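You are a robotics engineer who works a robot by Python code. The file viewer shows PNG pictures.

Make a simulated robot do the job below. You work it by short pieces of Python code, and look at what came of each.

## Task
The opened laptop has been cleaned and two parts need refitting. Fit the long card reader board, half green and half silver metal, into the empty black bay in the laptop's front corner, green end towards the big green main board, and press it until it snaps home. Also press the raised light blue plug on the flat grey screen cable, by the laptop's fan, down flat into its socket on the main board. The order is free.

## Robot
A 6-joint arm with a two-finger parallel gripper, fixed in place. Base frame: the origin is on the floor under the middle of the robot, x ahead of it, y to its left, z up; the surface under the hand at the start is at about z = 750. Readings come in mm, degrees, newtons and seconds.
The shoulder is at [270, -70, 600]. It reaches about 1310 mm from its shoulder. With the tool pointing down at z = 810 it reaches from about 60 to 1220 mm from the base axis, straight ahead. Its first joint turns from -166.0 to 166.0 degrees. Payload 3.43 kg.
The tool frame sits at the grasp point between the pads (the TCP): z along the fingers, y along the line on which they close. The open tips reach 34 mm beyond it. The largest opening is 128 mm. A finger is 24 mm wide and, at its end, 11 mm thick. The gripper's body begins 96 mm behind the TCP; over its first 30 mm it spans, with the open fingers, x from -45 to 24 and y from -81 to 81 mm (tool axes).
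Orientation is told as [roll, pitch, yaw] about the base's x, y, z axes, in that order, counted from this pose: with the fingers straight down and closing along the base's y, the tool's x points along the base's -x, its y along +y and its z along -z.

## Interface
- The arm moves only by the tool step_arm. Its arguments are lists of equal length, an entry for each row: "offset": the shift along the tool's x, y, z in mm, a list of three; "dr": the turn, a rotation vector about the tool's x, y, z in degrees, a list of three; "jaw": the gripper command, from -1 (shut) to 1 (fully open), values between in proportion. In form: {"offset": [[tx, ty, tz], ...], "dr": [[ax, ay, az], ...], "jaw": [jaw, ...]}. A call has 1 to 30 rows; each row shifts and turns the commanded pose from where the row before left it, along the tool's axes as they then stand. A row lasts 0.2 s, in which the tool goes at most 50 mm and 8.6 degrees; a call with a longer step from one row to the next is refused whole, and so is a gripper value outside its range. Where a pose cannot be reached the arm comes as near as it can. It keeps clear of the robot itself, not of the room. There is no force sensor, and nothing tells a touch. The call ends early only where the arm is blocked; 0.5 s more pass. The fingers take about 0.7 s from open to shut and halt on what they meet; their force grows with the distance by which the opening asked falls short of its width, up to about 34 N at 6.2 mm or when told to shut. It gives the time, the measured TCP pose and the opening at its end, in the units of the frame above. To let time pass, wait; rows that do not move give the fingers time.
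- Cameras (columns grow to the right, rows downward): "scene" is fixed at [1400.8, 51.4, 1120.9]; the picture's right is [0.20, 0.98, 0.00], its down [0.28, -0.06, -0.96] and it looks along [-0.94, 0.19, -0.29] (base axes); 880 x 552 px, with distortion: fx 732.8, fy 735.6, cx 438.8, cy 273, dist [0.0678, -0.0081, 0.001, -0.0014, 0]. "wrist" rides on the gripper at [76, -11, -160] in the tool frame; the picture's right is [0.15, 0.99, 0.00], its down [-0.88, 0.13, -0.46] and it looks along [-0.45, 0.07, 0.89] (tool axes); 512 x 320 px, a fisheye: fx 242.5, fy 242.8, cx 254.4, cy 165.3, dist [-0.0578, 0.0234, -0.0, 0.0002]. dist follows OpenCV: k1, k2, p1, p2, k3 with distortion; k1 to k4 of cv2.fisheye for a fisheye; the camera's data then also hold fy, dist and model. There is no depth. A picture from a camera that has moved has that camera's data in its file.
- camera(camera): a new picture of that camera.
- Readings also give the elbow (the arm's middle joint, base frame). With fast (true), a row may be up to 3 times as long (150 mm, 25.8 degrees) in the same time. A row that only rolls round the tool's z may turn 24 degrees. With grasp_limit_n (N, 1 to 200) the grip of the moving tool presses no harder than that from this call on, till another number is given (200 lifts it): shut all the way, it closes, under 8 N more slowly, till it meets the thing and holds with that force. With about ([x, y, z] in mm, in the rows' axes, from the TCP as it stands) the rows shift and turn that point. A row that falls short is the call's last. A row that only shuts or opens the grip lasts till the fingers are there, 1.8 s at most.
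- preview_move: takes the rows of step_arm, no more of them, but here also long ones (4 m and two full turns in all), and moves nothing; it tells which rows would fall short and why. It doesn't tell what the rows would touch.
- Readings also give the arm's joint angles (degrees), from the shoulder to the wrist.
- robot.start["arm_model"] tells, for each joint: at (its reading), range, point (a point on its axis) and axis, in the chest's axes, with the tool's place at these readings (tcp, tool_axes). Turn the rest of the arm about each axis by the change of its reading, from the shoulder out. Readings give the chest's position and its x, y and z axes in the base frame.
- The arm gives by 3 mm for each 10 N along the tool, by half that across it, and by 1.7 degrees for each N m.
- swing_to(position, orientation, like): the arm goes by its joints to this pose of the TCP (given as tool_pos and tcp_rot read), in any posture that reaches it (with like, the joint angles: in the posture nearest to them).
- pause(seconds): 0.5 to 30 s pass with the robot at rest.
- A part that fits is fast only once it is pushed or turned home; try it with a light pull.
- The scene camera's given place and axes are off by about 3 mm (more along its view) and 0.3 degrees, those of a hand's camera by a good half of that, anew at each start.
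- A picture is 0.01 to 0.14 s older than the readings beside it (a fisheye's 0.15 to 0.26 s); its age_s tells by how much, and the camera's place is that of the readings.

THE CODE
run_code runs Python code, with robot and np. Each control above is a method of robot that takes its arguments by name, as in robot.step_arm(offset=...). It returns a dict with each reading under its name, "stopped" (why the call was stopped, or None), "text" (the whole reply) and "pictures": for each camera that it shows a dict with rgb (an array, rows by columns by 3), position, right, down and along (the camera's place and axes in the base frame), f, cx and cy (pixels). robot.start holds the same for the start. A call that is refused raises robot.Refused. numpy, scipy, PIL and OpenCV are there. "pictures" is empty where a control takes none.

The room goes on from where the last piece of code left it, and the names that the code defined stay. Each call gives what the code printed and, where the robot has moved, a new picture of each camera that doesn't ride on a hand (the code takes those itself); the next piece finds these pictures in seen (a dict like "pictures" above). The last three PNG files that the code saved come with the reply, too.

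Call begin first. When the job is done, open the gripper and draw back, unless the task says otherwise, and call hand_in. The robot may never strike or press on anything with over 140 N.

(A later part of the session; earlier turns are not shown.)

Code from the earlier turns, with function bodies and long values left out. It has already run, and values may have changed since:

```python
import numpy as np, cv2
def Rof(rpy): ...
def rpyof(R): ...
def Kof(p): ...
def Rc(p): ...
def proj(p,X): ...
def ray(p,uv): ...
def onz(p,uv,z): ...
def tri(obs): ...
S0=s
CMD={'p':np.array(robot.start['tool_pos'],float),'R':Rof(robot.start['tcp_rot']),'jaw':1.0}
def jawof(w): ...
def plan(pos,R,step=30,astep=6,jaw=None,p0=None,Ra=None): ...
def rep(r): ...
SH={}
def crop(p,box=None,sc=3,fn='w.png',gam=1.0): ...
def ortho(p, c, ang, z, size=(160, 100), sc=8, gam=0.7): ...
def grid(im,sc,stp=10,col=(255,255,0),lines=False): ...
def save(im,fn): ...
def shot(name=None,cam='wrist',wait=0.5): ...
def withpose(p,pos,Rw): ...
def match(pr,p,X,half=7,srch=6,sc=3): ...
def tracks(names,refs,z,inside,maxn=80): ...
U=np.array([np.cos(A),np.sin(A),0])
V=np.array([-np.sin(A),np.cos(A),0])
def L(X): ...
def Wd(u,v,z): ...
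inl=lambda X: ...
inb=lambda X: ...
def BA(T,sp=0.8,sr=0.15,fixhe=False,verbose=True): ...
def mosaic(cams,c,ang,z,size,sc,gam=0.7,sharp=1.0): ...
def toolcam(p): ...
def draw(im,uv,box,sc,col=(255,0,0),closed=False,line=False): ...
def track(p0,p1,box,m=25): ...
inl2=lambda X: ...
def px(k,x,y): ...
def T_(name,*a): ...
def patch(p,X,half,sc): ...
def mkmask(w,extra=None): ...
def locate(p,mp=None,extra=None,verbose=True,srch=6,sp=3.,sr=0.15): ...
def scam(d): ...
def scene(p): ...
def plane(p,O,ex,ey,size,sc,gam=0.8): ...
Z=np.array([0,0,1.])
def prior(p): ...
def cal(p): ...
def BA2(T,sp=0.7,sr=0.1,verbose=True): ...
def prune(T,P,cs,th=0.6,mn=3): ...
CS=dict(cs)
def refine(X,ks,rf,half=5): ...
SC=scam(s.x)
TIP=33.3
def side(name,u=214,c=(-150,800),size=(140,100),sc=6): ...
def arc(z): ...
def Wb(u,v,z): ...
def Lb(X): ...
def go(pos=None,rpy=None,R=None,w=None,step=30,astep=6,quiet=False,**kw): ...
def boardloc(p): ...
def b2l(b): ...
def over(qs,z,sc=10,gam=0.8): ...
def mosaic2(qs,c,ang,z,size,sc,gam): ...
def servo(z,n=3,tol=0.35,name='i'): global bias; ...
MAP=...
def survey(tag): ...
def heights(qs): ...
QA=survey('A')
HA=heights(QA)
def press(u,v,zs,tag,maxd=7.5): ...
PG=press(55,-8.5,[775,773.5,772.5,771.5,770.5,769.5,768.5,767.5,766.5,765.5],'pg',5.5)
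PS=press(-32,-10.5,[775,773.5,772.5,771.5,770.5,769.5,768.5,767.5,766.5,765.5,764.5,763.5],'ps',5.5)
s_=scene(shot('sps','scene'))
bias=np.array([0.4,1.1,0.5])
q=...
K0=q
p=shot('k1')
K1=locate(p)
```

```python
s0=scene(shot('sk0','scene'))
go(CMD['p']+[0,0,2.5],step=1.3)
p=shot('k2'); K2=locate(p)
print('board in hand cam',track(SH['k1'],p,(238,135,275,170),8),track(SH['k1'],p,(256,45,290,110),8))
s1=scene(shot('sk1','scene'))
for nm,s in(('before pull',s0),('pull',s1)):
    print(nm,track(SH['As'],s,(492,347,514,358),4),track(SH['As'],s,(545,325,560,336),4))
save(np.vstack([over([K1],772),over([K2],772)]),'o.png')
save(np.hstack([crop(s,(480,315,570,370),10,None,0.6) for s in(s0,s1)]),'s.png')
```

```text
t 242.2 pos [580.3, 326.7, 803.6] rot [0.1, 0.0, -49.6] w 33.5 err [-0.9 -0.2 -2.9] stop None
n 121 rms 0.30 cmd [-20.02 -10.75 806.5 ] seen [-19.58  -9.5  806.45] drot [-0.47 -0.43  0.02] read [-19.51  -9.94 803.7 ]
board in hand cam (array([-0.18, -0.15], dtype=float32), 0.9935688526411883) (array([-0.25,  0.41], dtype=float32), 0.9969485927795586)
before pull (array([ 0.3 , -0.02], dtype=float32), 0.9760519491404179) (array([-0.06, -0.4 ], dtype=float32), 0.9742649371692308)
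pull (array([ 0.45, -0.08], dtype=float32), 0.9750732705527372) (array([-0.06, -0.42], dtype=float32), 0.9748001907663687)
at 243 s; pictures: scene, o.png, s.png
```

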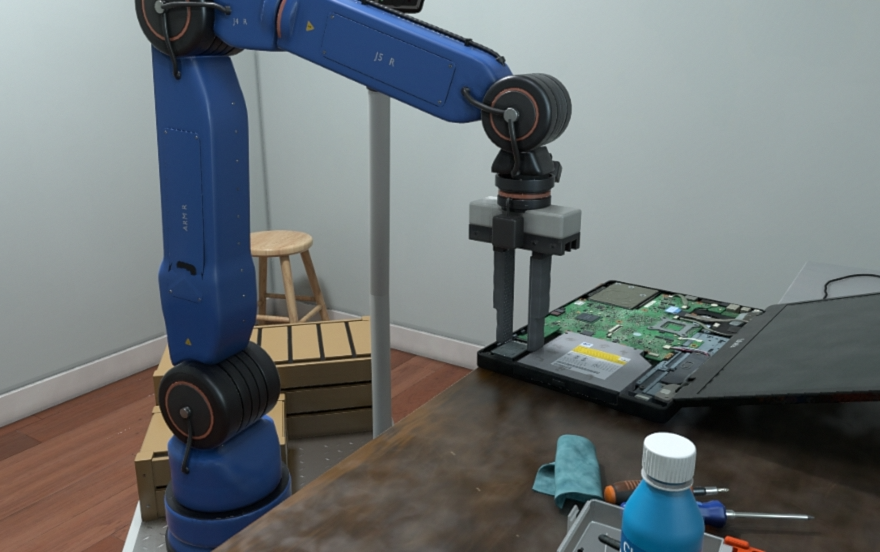

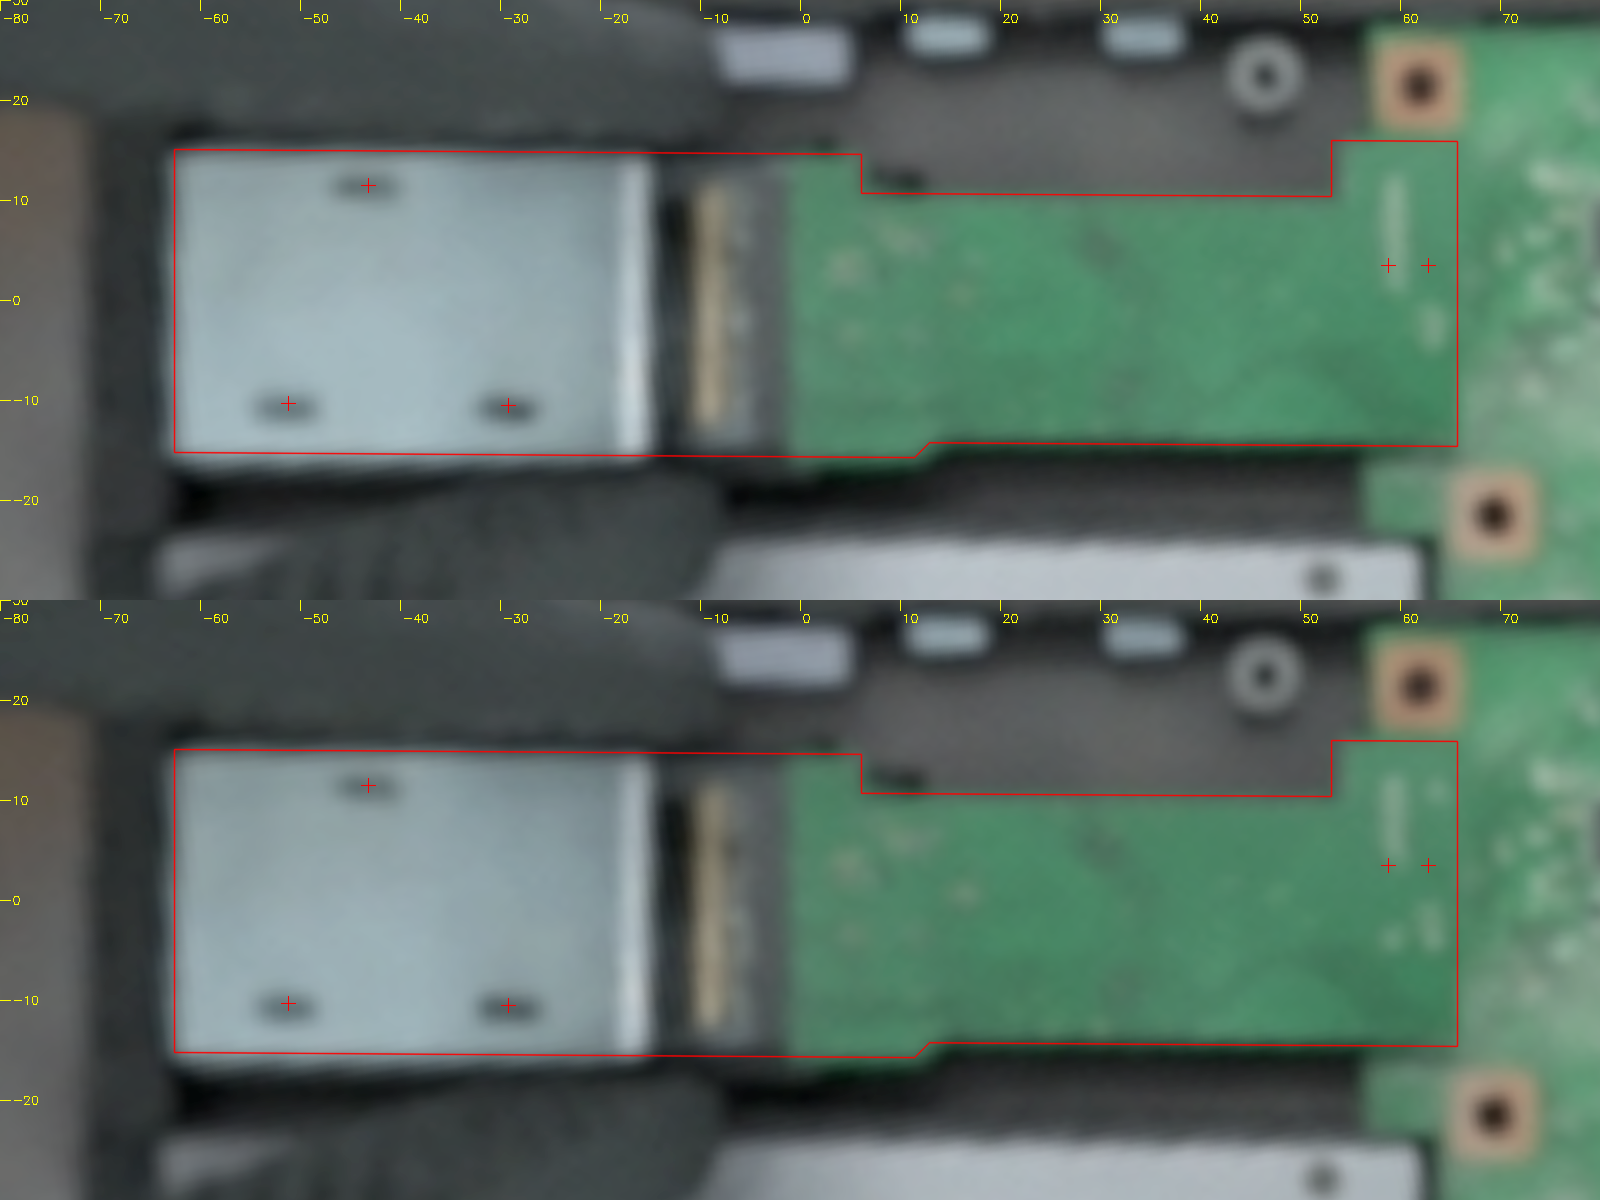

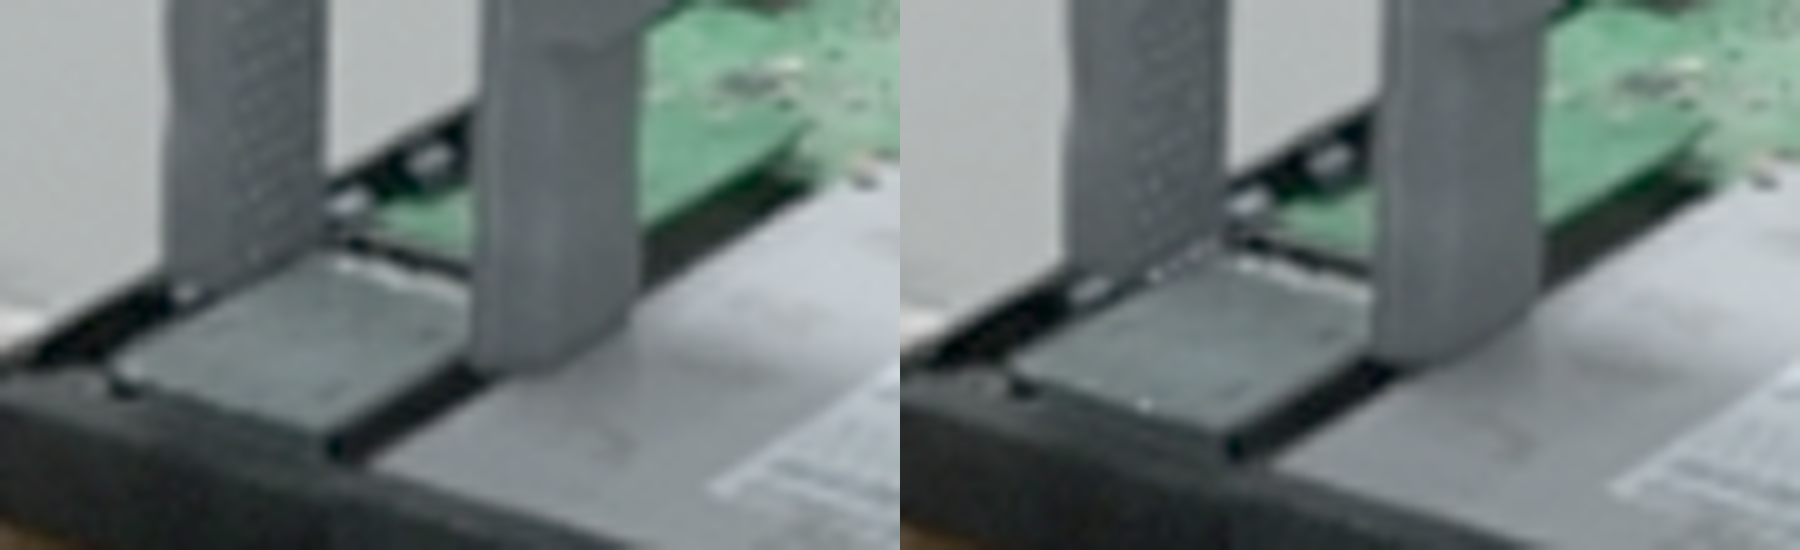

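```python
go(w=42,grasp_limit_n=200)
go(CMD['p']+[0,0,15],step=4,quiet=True)
go(Wd(55,-8.5,790+TIP),w=0,quiet=True); robot.pause(seconds=0.5)
PG2=press(55,-8.5,[774,772,770,768,766,764.5],'pg2',7)
go(Wd(55,-8.5,782+TIP),step=3,quiet=True)
go(Wd(55,-8.5,825),step=8,quiet=True)
QB=survey('B'); HB=heights(QB); print(HB-HA)
print(track(SH['As'],SH['Bs'],(492,347,514,358),4),track(SH['As'],SH['Bs'],(520,328,552,342),4),track(SH['As'],SH['Bs'],(560,340,640,385),4),track(S0,SH['Bs'],(560,340,640,385),4))
save(np.vstack([over(QA[:1],772),over(QB[:1],772)]),'o.png')
crop(SH['Bs'],(460,260,790,430),5,'s.png',0.7);
```

```text
t 243.8 pos [581.7, 325.4, 805.7] rot [0.1, 0.0, -49.6] w 41.7 err [ 0.5 -1.5 -0.8] stop None
774 tip seen [ 54.97  -7.66 773.47] over -0.53 read 773.5 [  0.06  -0.35 -49.57]
772 tip seen [ 55.24  -7.7  772.23] over 0.23 read 772.2 [  0.06  -0.33 -49.57]
770 tip seen [ 55.26  -7.72 772.24] over 2.24 read 772.1 [  0.05  -0.36 -49.56]
768 tip seen [ 55.2   -7.54 772.22] over 4.22 read 772.1 [  0.24  -0.23 -49.55]
766 tip seen [ 55.2   -7.49 772.17] over 6.17 read 772.0 [  0.28  -0.23 -49.54]
764.5 tip seen [ 55.23  -7.43 772.1 ] over 7.6 read 771.9 [  0.34  -0.23 -49.55]
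(-48.6, 10.4) [-44.3    2.49 770.78] 5
(-56.6, -11.4) [-50.77 -19.2  772.03] 5
(-34.6, -11.5) [-28.57 -19.49 772.05] 5
(-22, 13) [-16.74   4.77 771.07] 5
(-22, -15) [-16.13 -23.17 771.96] 5
(-7, 13) [ -0.44   4.64 770.16] 5
(0.7, 10) [  5.82   1.84 769.26] 5
(6, -16) [ 11.91 -24.48 771.13] 5
(47.7, 10) [ 53.66   1.61 771.84] 5
(55, 3) [ 60.63  -5.76 771.59] 3
[[ 0.27 -0.18  0.62]
 [ 0.29 -0.1  -0.05]
 [ 0.11 -0.11  0.17]
 [ 0.25 -0.3   0.27]
 [ 0.34 -0.15  0.75]
 [ 0.11 -0.28 -0.03]
 [ 0.7   0.1  -0.11]
 [ 0.37 -0.11 -0.12]
 [ 0.05  0.17  0.49]
 [-0.08  0.86 -0.77]]
(array([ 0.25, -0.1 ], dtype=float32), 0.9887698419055921) (array([ 0.08, -0.16], dtype=float32), 0.9828636045471473) (array([-0.42, -0.21], dtype=float32), 0.9962487791856869) (array([-0.64, -0.08], dtype=float32), 0.9339526924335522)
at 266 s; pictures: scene, o.png, s.png
```

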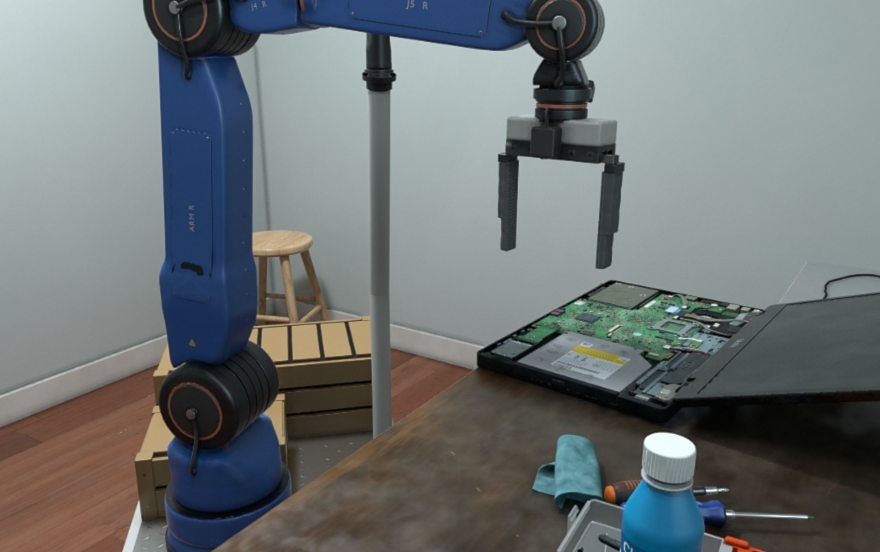

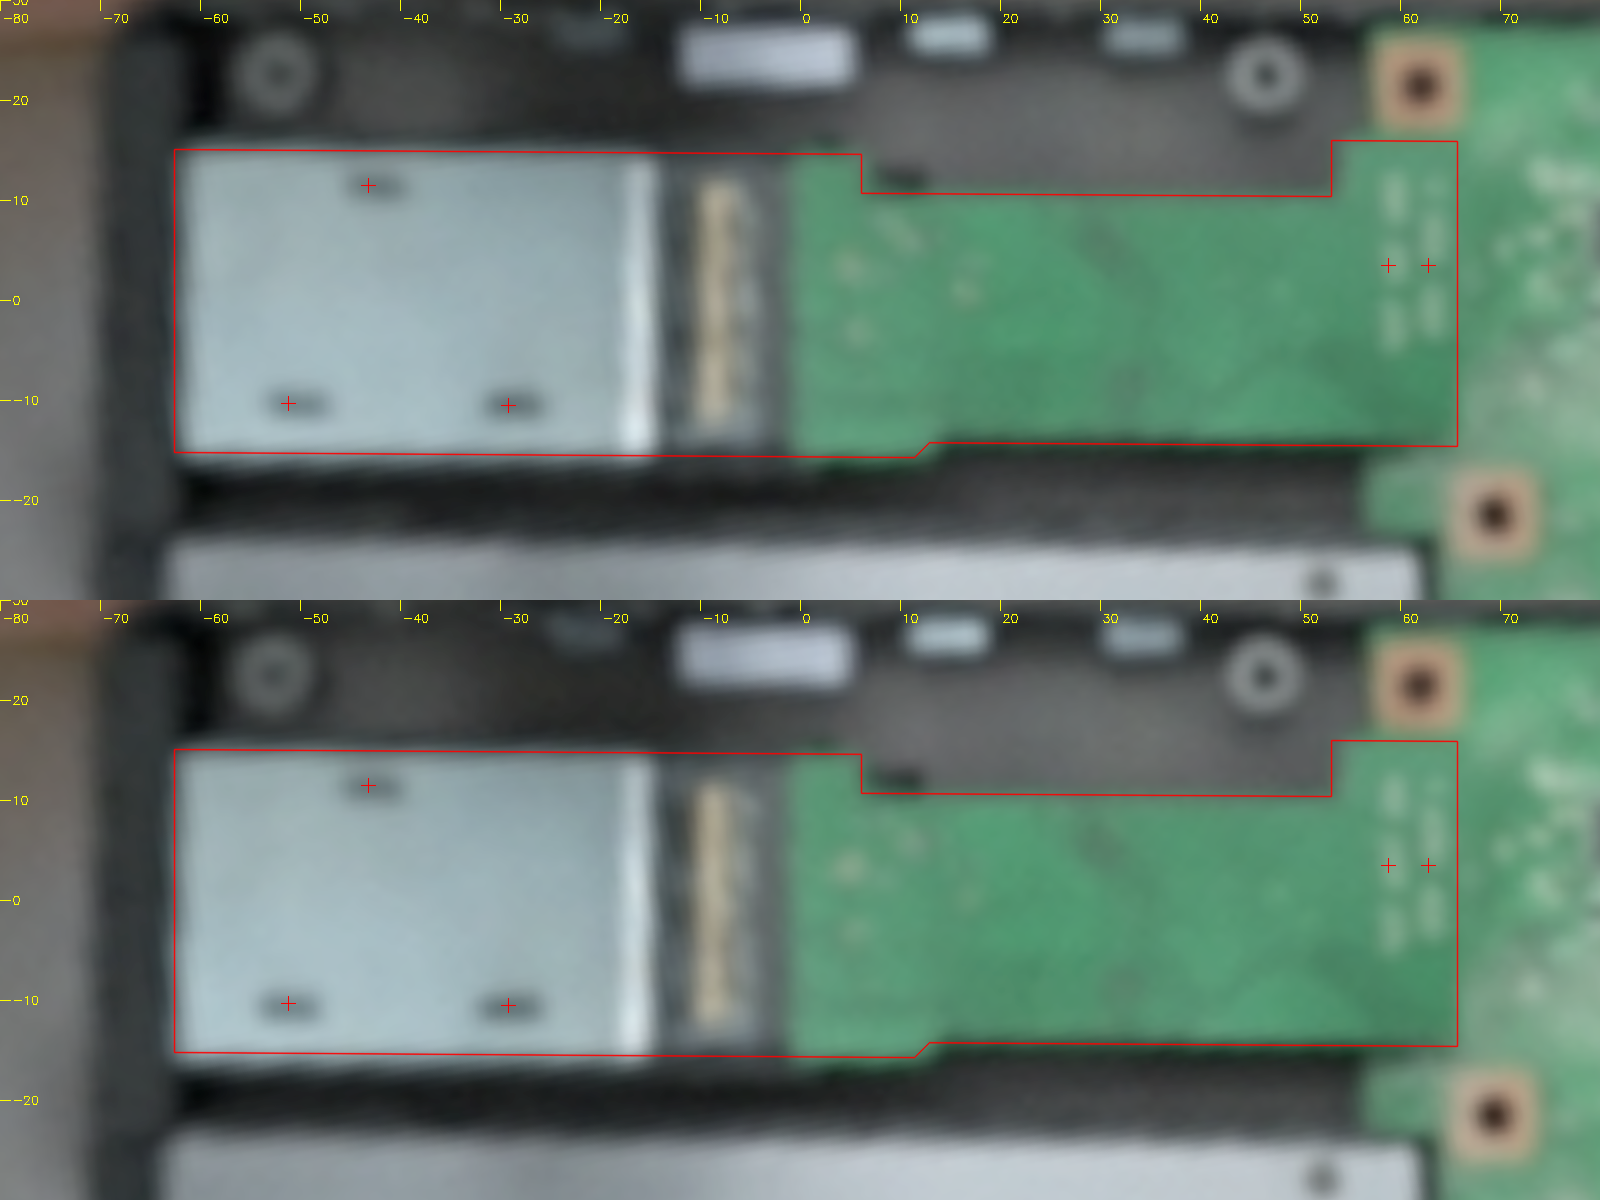

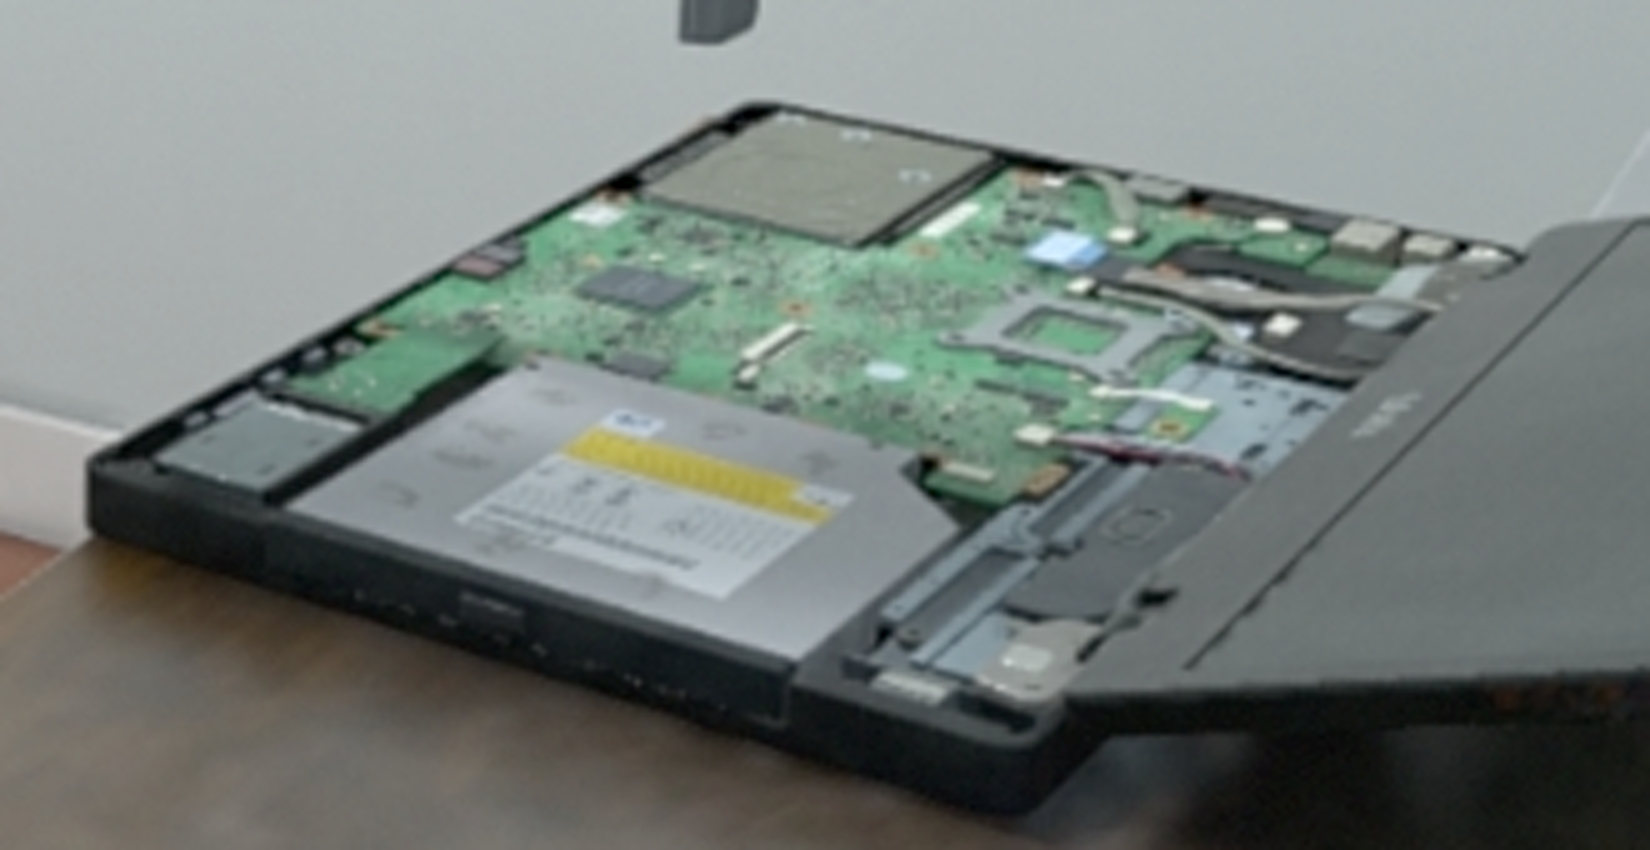

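```python
def hp(p):
    g=np.log(cv2.cvtColor(p['rgb'],cv2.COLOR_RGB2GRAY).astype(np.float32)+10)
    h=cv2.GaussianBlur(g,(0,0),0.7)-cv2.GaussianBlur(g,(0,0),2.5)
    return {'rgb':np.repeat(np.clip(128+300*h,0,255).astype(np.uint8)[...,None],3,2)}
B={'silver':(490,350,516,361),'green':(546,325,561,333),'label':(562,345,630,378),'hdd':(590,283,660,310),'fan':(655,312,700,335)}
for a,b in(('As','sk0'),('sk0','sk1'),('As','Bs')):
    print(a,b,{k:np.round(track(hp(SH[a]),hp(SH[b]),bx,4)[0],2).tolist() for k,bx in B.items()})
print('S0-Bs',{k:np.round(track(hp(S0),hp(SH['Bs']),bx,4)[0],2).tolist() for k,bx in B.items() if k in('label','hdd','fan')})
print('hand',track(hp(SH['sk0']),hp(SH['sk1']),(470,195,582,258),5))
print([SH[k]['gripper_width'] for k in('k1','k2')])
```

```text
As sk0 {'silver': [0.25999999046325684, -0.05000000074505806], 'green': [0.6000000238418579, -0.75], 'label': [-0.4000000059604645, -0.23999999463558197], 'hdd': [-0.05000000074505806, 0.05000000074505806], 'fan': [0.0, 0.05999999865889549]}
sk0 sk1 {'silver': [0.12999999523162842, -0.10999999940395355], 'green': [-0.20000000298023224, -0.07999999821186066], 'label': [0.05999999865889549, -0.03999999910593033], 'hdd': [-0.029999999329447746, 0.029999999329447746], 'fan': [0.009999999776482582, 0.05000000074505806]}
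As Bs {'silver': [0.25, -0.10000000149011612], 'green': [-0.12999999523162842, -0.23999999463558197], 'label': [-0.41999998688697815, -0.20000000298023224], 'hdd': [-0.03999999910593033, 0.03999999910593033], 'fan': [-0.019999999552965164, 0.029999999329447746]}
S0-Bs {'label': [-0.6600000262260437, -0.28999999165534973], 'hdd': [-0.07000000029802322, 0.03999999910593033], 'fan': [-0.1899999976158142, 0.18000000715255737]}
hand (array([ 0.26, -1.18], dtype=float32), 0.9773947944778154)
[33.5, 33.5]
at 266 s; pictures: none, as the robot has not moved
```

```python
MAP=[m for m in MAP if not(L(m[0])[0]<66 and -165<L(m[0])[1]<-30)]; print(len(MAP))
go(Wd(-20,-10.7,790+TIP),[0.08,0.1,-49.58],w=38,quiet=True)
go(Wd(-20,-10.7,778+TIP),step=5,quiet=True)
tgt=np.array([-20.,-9.55]); bias=np.array([0.2,1.3,0.4])
q=servo(773.5,n=2,tol=0.4,name='m')
for i in range(6):
    q=servo(771.4,n=1,name='m'); e=q['tp'][2]-TIP
    if 771.1<e<771.7: break
    bias[2]+=0.7*(e-771.4) if e>771.4 else -0.6
r=go(w=0,grasp_limit_n=6); rep(robot.pause(seconds=1.5))
p=shot('m1'); M1=locate(p); s0=scene(shot('sm0','scene'))
if abs(p['gripper_width']-33.3)<1:
  for i in range(2):
    go(CMD['p']+[0,0,1.1],quiet=True)
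    p=shot(f'm{i+2}'); M2=locate(p); s1=scene(shot(f'sm{i+1}','scene'))
    print('w',p['gripper_width'],'hand',track(hp(s0),hp(s1),(470,195,582,258),5)[0],{k:np.round(track(hp(s0),hp(s1),bx,4)[0],2).tolist() for k,bx in B.items() if k in('silver','green','label')})
```

```text
228
773.5 seen [-19.91  -9.99 773.46] e [ 0.09 -0.44 -0.04] rpy [ -0.09  -0.14 -49.52]
773.5 seen [-20.2   -9.26 773.09] e [-0.2   0.29 -0.41] rpy [ -0.12  -0.19 -49.52]
771.4 seen [-20.56  -9.44 770.81] e [-0.56  0.11 -0.59] rpy [ -0.05  -0.18 -49.52]
771.4 seen [-20.24  -9.44 771.06] e [-0.24  0.11 -0.34] rpy [ -0.03  -0.12 -49.53]
771.4 seen [-20.58  -8.75 772.57] e [-0.58  0.8   1.17] rpy [ -0.09  -0.11 -49.52]
771.4 seen [-20.66  -9.39 771.33] e [-0.66  0.16 -0.07] rpy [ -0.12  -0.16 -49.51]
t 275.3 pos [580.9, 325.9, 804.6] rot [-0.4, 0.0, -49.4] w 33.7 err [-0.3 -1.6 -0.1] stop None
t 276.8 pos [580.9, 325.9, 804.6] rot [-0.4, 0.0, -49.4] w 33.7 err [-0.3 -1.6 -0.1] stop None
n 90 rms 0.17 cmd [-19.57 -11.13 804.68] seen [-19.9   -9.51 805.06] drot [-0.33  0.05  0.1 ] read [-20.58  -9.8  804.6 ]
n 94 rms 0.19 cmd [-19.57 -11.13 805.78] seen [-20.18  -8.87 805.81] drot [-0.23 -0.07  0.08] read [-20.65  -8.82 805.  ]
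w 0.0 hand [-1.2  -0.63] {'silver': [0.15000000596046448, 0.019999999552965164], 'green': [-0.20000000298023224, 0.03999999910593033], 'label': [0.03999999910593033, -0.05000000074505806]}
n 93 rms 0.18 cmd [-19.57 -11.13 806.88] seen [-19.65 -10.3  806.16] drot [-0.17 -0.13  0.05] read [-18.94 -10.96 805.5 ]
w 0.0 hand [ 0.35 -1.1 ] {'silver': [0.1599999964237213, 0.009999999776482582], 'green': [-0.2199999988079071, 0.07000000029802322], 'label': [0.05999999865889549, -0.029999999329447746]}
at 284 s; pictures: scene
```

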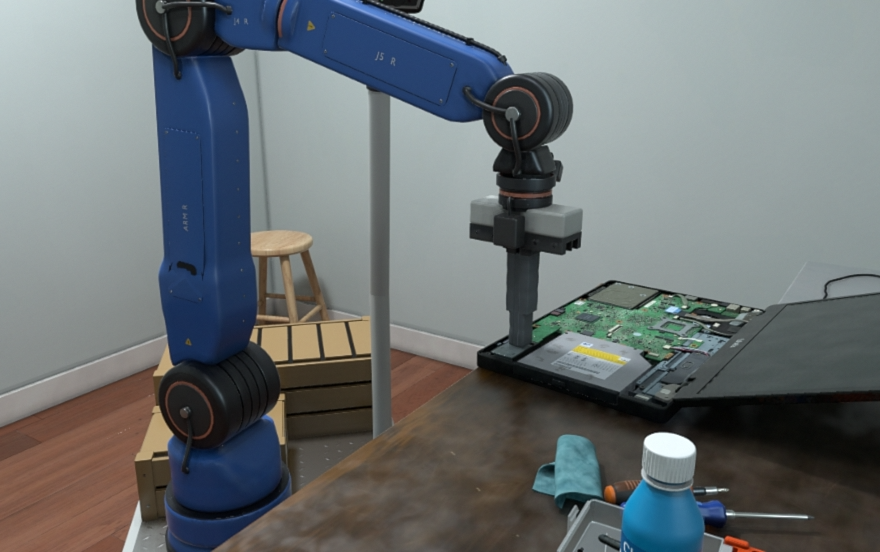

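```python
go(CMD['p']+[0,0,15],step=4,quiet=True,grasp_limit_n=200)
Rn=Rof([3.08,0.1,-49.5])
def tcp_for(u,v,z,w): return Wd(u,v,z)-Rn@np.array([0,-w/2,TIP])
go(tcp_for(29,3.2,790,82),R=Rn,w=82,step=15,astep=2)
go(tcp_for(29,3.2,776,82),step=5,quiet=True)
def ftip(q,w): return L(q['tp']+q['tR']@np.array([0,-w/2,TIP]))
p=shot('n0'); q=locate(p,verbose=False); f=ftip(q,p['gripper_width']); print('front tip',f,p['gripper_width'])
go(CMD['p']+(4.2-f[1])*V+[0,0,769-f[2]],step=2.5,quiet=True)
p=shot('n1'); N1=locate(p,verbose=False); f=ftip(N1,p['gripper_width']); print('front tip',f,p['gripper_width'],rpyof(N1['tR']))
save(over([N1],771.6),'o.png')
sn0=scene(shot('sn0','scene')); crop(sn0,(470,305,610,392),10,'s.png',0.6);
```

```text
t 285.9 pos [567.7, 379.0, 824.9] rot [2.8, 0.1, -49.6] w 81.7 err [-0.7 -1.2 -0.6] stop None
front tip [ 28.     4.42 775.46] 81.7
front tip [ 27.89   3.91 768.6 ] 81.7 [  2.98   0.12 -49.53]
at 289 s; pictures: scene, o.png, s.png
```

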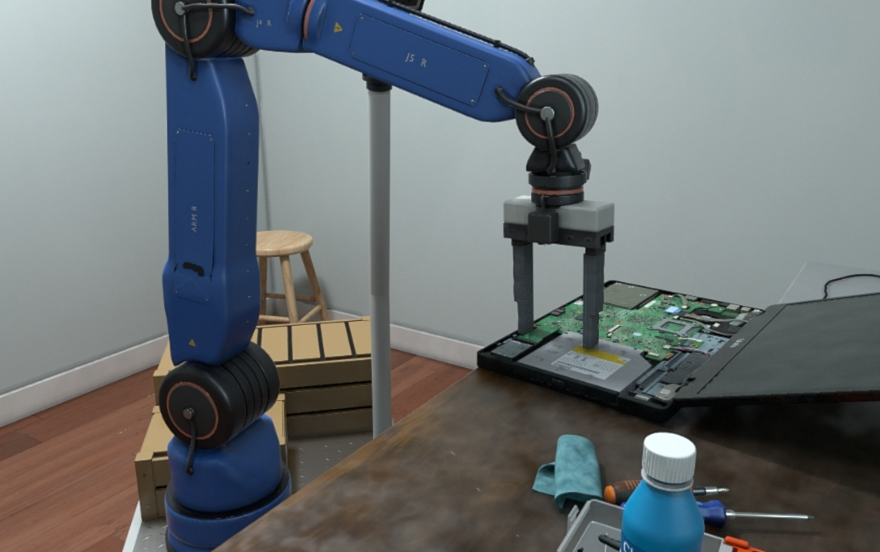

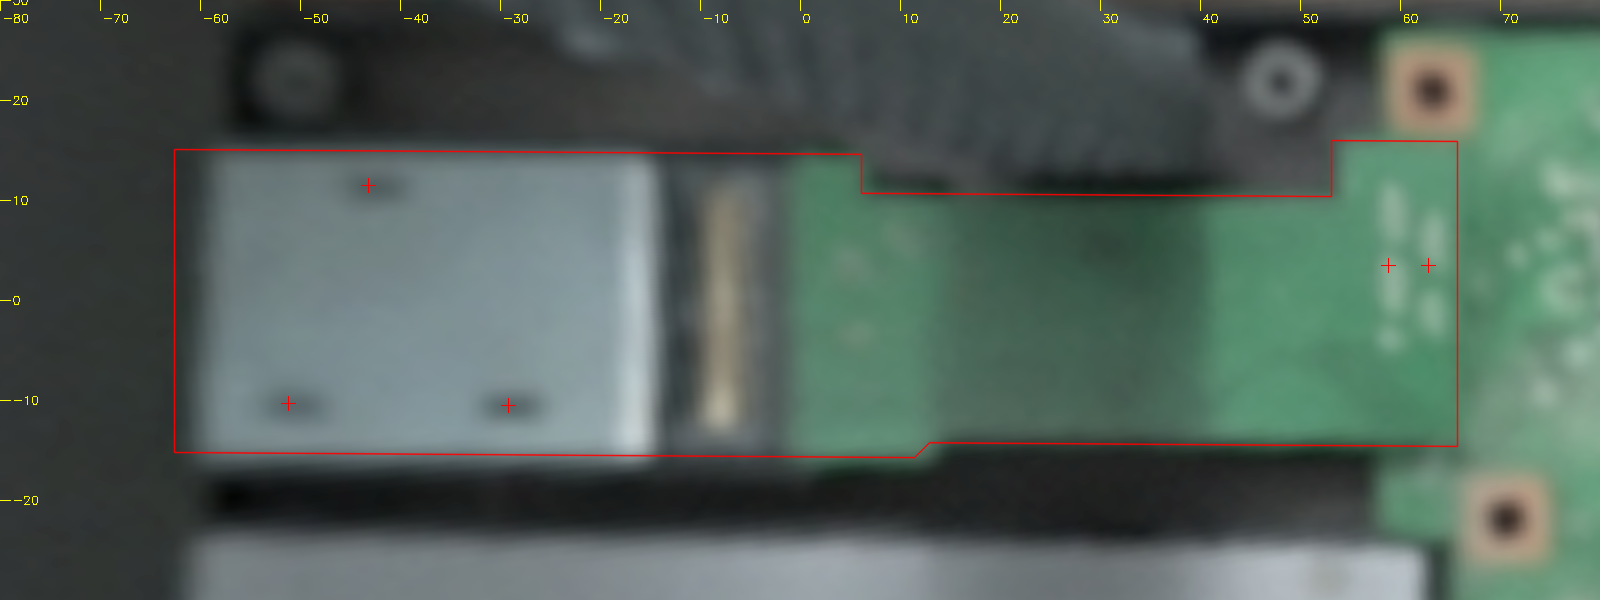

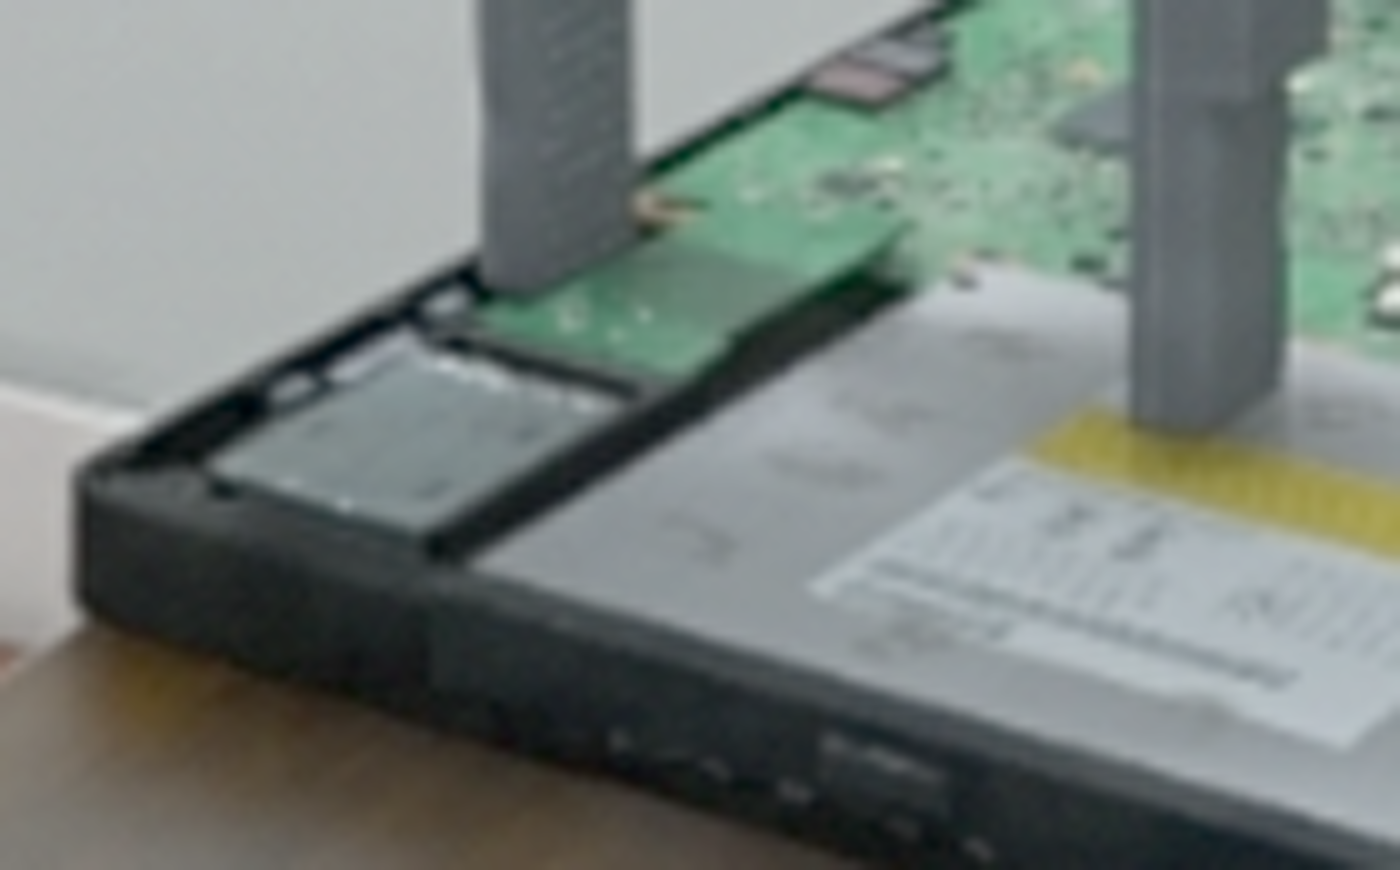

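```python
r=go(w=72,grasp_limit_n=2.5); rep(robot.pause(seconds=1.5))
p=shot('n2'); N2=locate(p,verbose=False); print('front tip',ftip(N2,p['gripper_width']),p['gripper_width'],rpyof(N2['tR']))
sn1=scene(shot('sn1','scene'))
B['green']=(541,324,561,335); B['mid']=(516,336,545,346)
print({k:np.round(track(hp(sn0),hp(sn1),bx,4)[0],2).tolist() for k,bx in B.items()})
ims=[over([N2],771.6)]
if p['gripper_width']>73.5:
    go(CMD['p']+[0,0,2.0],step=1,quiet=True)
    p=shot('n3'); N3=locate(p,verbose=False); print('front tip',ftip(N3,p['gripper_width']),p['gripper_width'],rpyof(N3['tR']))
    sn2=scene(shot('sn2','scene'))
    print({k:np.round(track(hp(sn0),hp(sn2),bx,4)[0],2).tolist() for k,bx in B.items()})
    ims.append(over([N3],771.6))
save(np.vstack(ims),'o.png')
```

```text
t 291.3 pos [567.8, 378.7, 802.7] rot [2.6, 0.0, -49.5] w 69.6 err [-0.7 -1.6 -2.3] stop None
t 292.8 pos [567.9, 379.7, 803.9] rot [3.1, -0.2, -49.5] w 73.7 err [-0.6 -0.6 -1.1] stop None
front tip [ 27.83  -1.74 769.01] 70.6 [  3.14  -0.04 -49.53]
{'silver': [0.0, 0.05999999865889549], 'green': [2.259999990463257, 0.6000000238418579], 'label': [-0.20000000298023224, -0.10000000149011612], 'hdd': [-0.33000001311302185, 0.09000000357627869], 'fan': [0.0, 0.03999999910593033], 'mid': [1.2100000381469727, 0.4300000071525574]}
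at 294 s; pictures: scene, o.png
```

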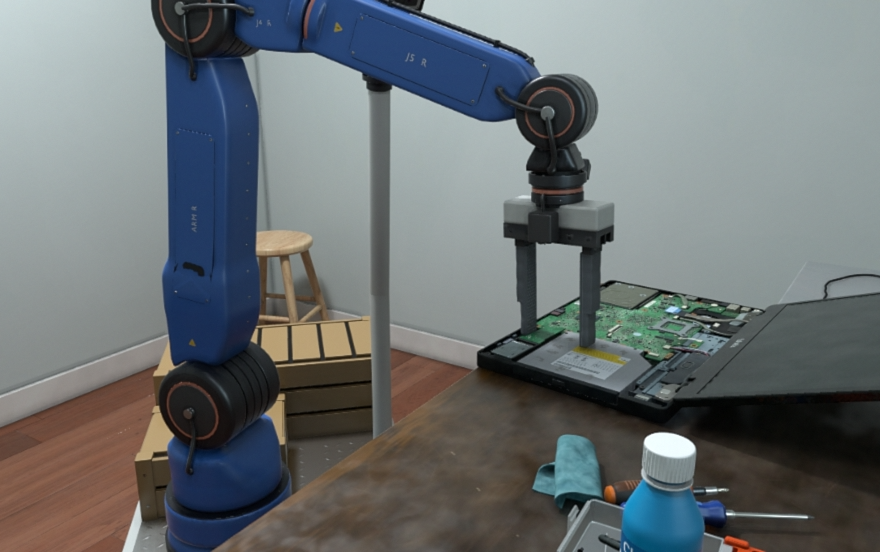

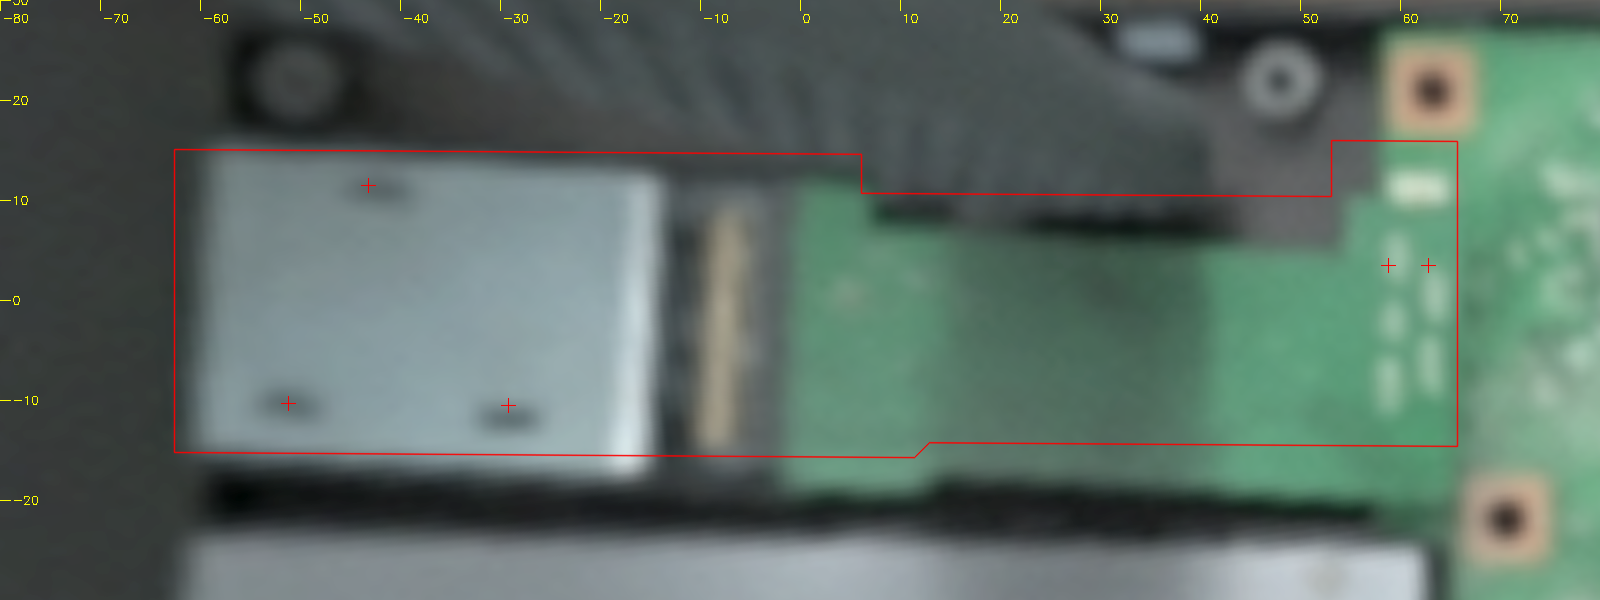

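```python
go(w=77,grasp_limit_n=200)
go(CMD['p']+[0,0,20],step=4,quiet=True)
go(Wd(-20,-10,822),[0.08,0.1,-49.58],w=128,step=15,astep=2)
p=shot('c0'); q=locate(p)
save(over([q],771.6),'o.png')
# seat heights from the early views: v-position of rail top lines and pins at trial heights
def prof(q,u0,u1,vc,z):
    vs=np.arange(-5,5.01,0.1); us=np.arange(u0,u1+.01,0.5)
    X=np.array([[Wd(u,vc+v,z) for v in vs] for u in us]); uv=proj(q,X.reshape(-1,3)).reshape(len(us),len(vs),2).astype(np.float32)
    g=cv2.remap(q['rgb'].astype(np.float32).mean(2),uv[...,0],uv[...,1],cv2.INTER_CUBIC).mean(0); return vs,g
import matplotlib; matplotlib.use('Agg'); import matplotlib.pyplot as plt
fig,ax=plt.subplots(1,2,figsize=(14,6))
for j,vc in enumerate((2.45,-21.35)):
  for k in('bay3','bay4','bay5','bay6','bay8','p0','p1'):
    vs,g=prof(CS[k],-25,0,vc,765.3); ax[j].plot(vs,g/g.mean(),label=f"{k} camv {L(CS[k]['position'])[1]:.0f}")
  ax[j].grid(); ax[j].legend()
plt.savefig('pl.png')
save(grid(plane(SC,Wd(-15,2.5,765.3),U,Z,(80,24),18,0.6),18,5),'s.png')
```

```text
t 294.6 pos [568.2, 380.3, 804.7] rot [3.0, 0.1, -49.5] w 76.5 err [-0.3 -0.  -0.3] stop None
t 297.2 pos [580.0, 325.0, 820.0] rot [0.0, 0.1, -49.5] w 127.7 err [-0.7 -1.5 -2. ] stop None
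n 98 rms 0.18 cmd [-20. -10. 822.] seen [-19.62  -8.67 821.2 ] drot [-0.22 -0.05  0.11] read [-20.24  -8.65 820.3 ]
Traceback (most recent call last):
  File "code42", line 12, in <module>
    import matplotlib; matplotlib.use('Agg'); import matplotlib.pyplot as plt
    ^^^^^^^^^^^^^^^^^
ModuleNotFoundError: No module named 'matplotlib'
at 298 s; pictures: scene, o.png
```

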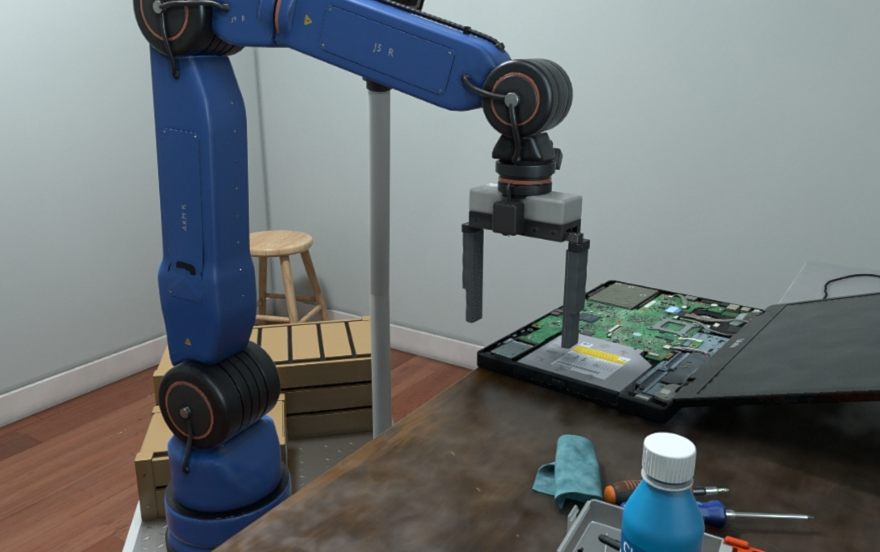

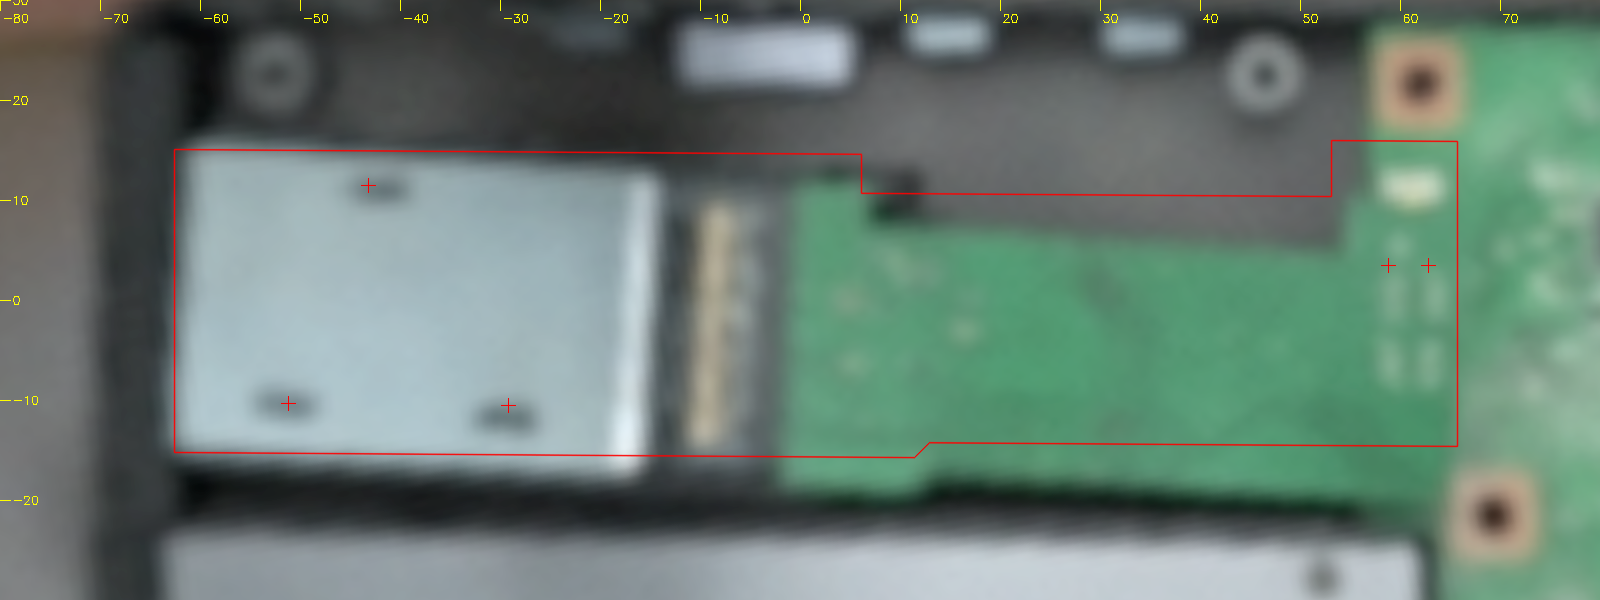

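```python
for vc in(2.45,-21.35):
  for k in('bay3','bay4','bay5','bay6','bay8','p0','p1'):
    vs,g=prof(CS[k],-25,0,vc,765.3); m=(np.abs(vs)<2.0); gg=g[m]; i=[j for j in range(1,len(gg)-1) if gg[j]>gg[j-1] and gg[j]>=gg[j+1]]
    c=L(CS[k]['position']); print(vc,k,'slope %.2f'%((c[1]-vc)/(c[2]-765)),'peak',vs[m][i],'min',vs[np.argmin(g)].round(1))
a=grid(plane(SC,Wd(-15,2.5,765.3),U,Z,(80,24),18,0.6),18,5)
b=crop(SH['u3'],(560,220,610,245),28,None,0.8)[:, :1400]
c=crop(SH['u2'],(570,265,620,320),14,None,0.8)
d=crop(SH['u1'],(520,268,570,323),14,None,0.8)
save(np.vstack([a[:,:1400],b,np.hstack([c,d])]),'s.png')
```

```text
2.45 bay3 slope 0.10 peak [-0.] min 4.9
2.45 bay4 slope 0.44 peak [-0.3] min 2.8
2.45 bay5 slope 0.39 peak [-0.3] min 2.6
2.45 bay6 slope 0.24 peak [-0.2] min 2.1
2.45 bay8 slope -0.01 peak [-0.] min -2.1
2.45 p0 slope -0.07 peak [-0.5] min 2.9
2.45 p1 slope -0.11 peak [-0.2] min 3.1
-21.35 bay3 slope 0.21 peak [-0.2] min -4.2
-21.35 bay4 slope 0.55 peak [-0.5] min 2.8
-21.35 bay5 slope 0.50 peak [-0.5] min 2.6
-21.35 bay6 slope 0.34 peak [-0.3] min 2.1
-21.35 bay8 slope 0.10 peak [-0.2] min -2.9
-21.35 p0 slope 0.01 peak [-0.5] min -5.0
-21.35 p1 slope -0.03 peak [-0.3] min -4.0
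at 298 s; pictures: s.png
```

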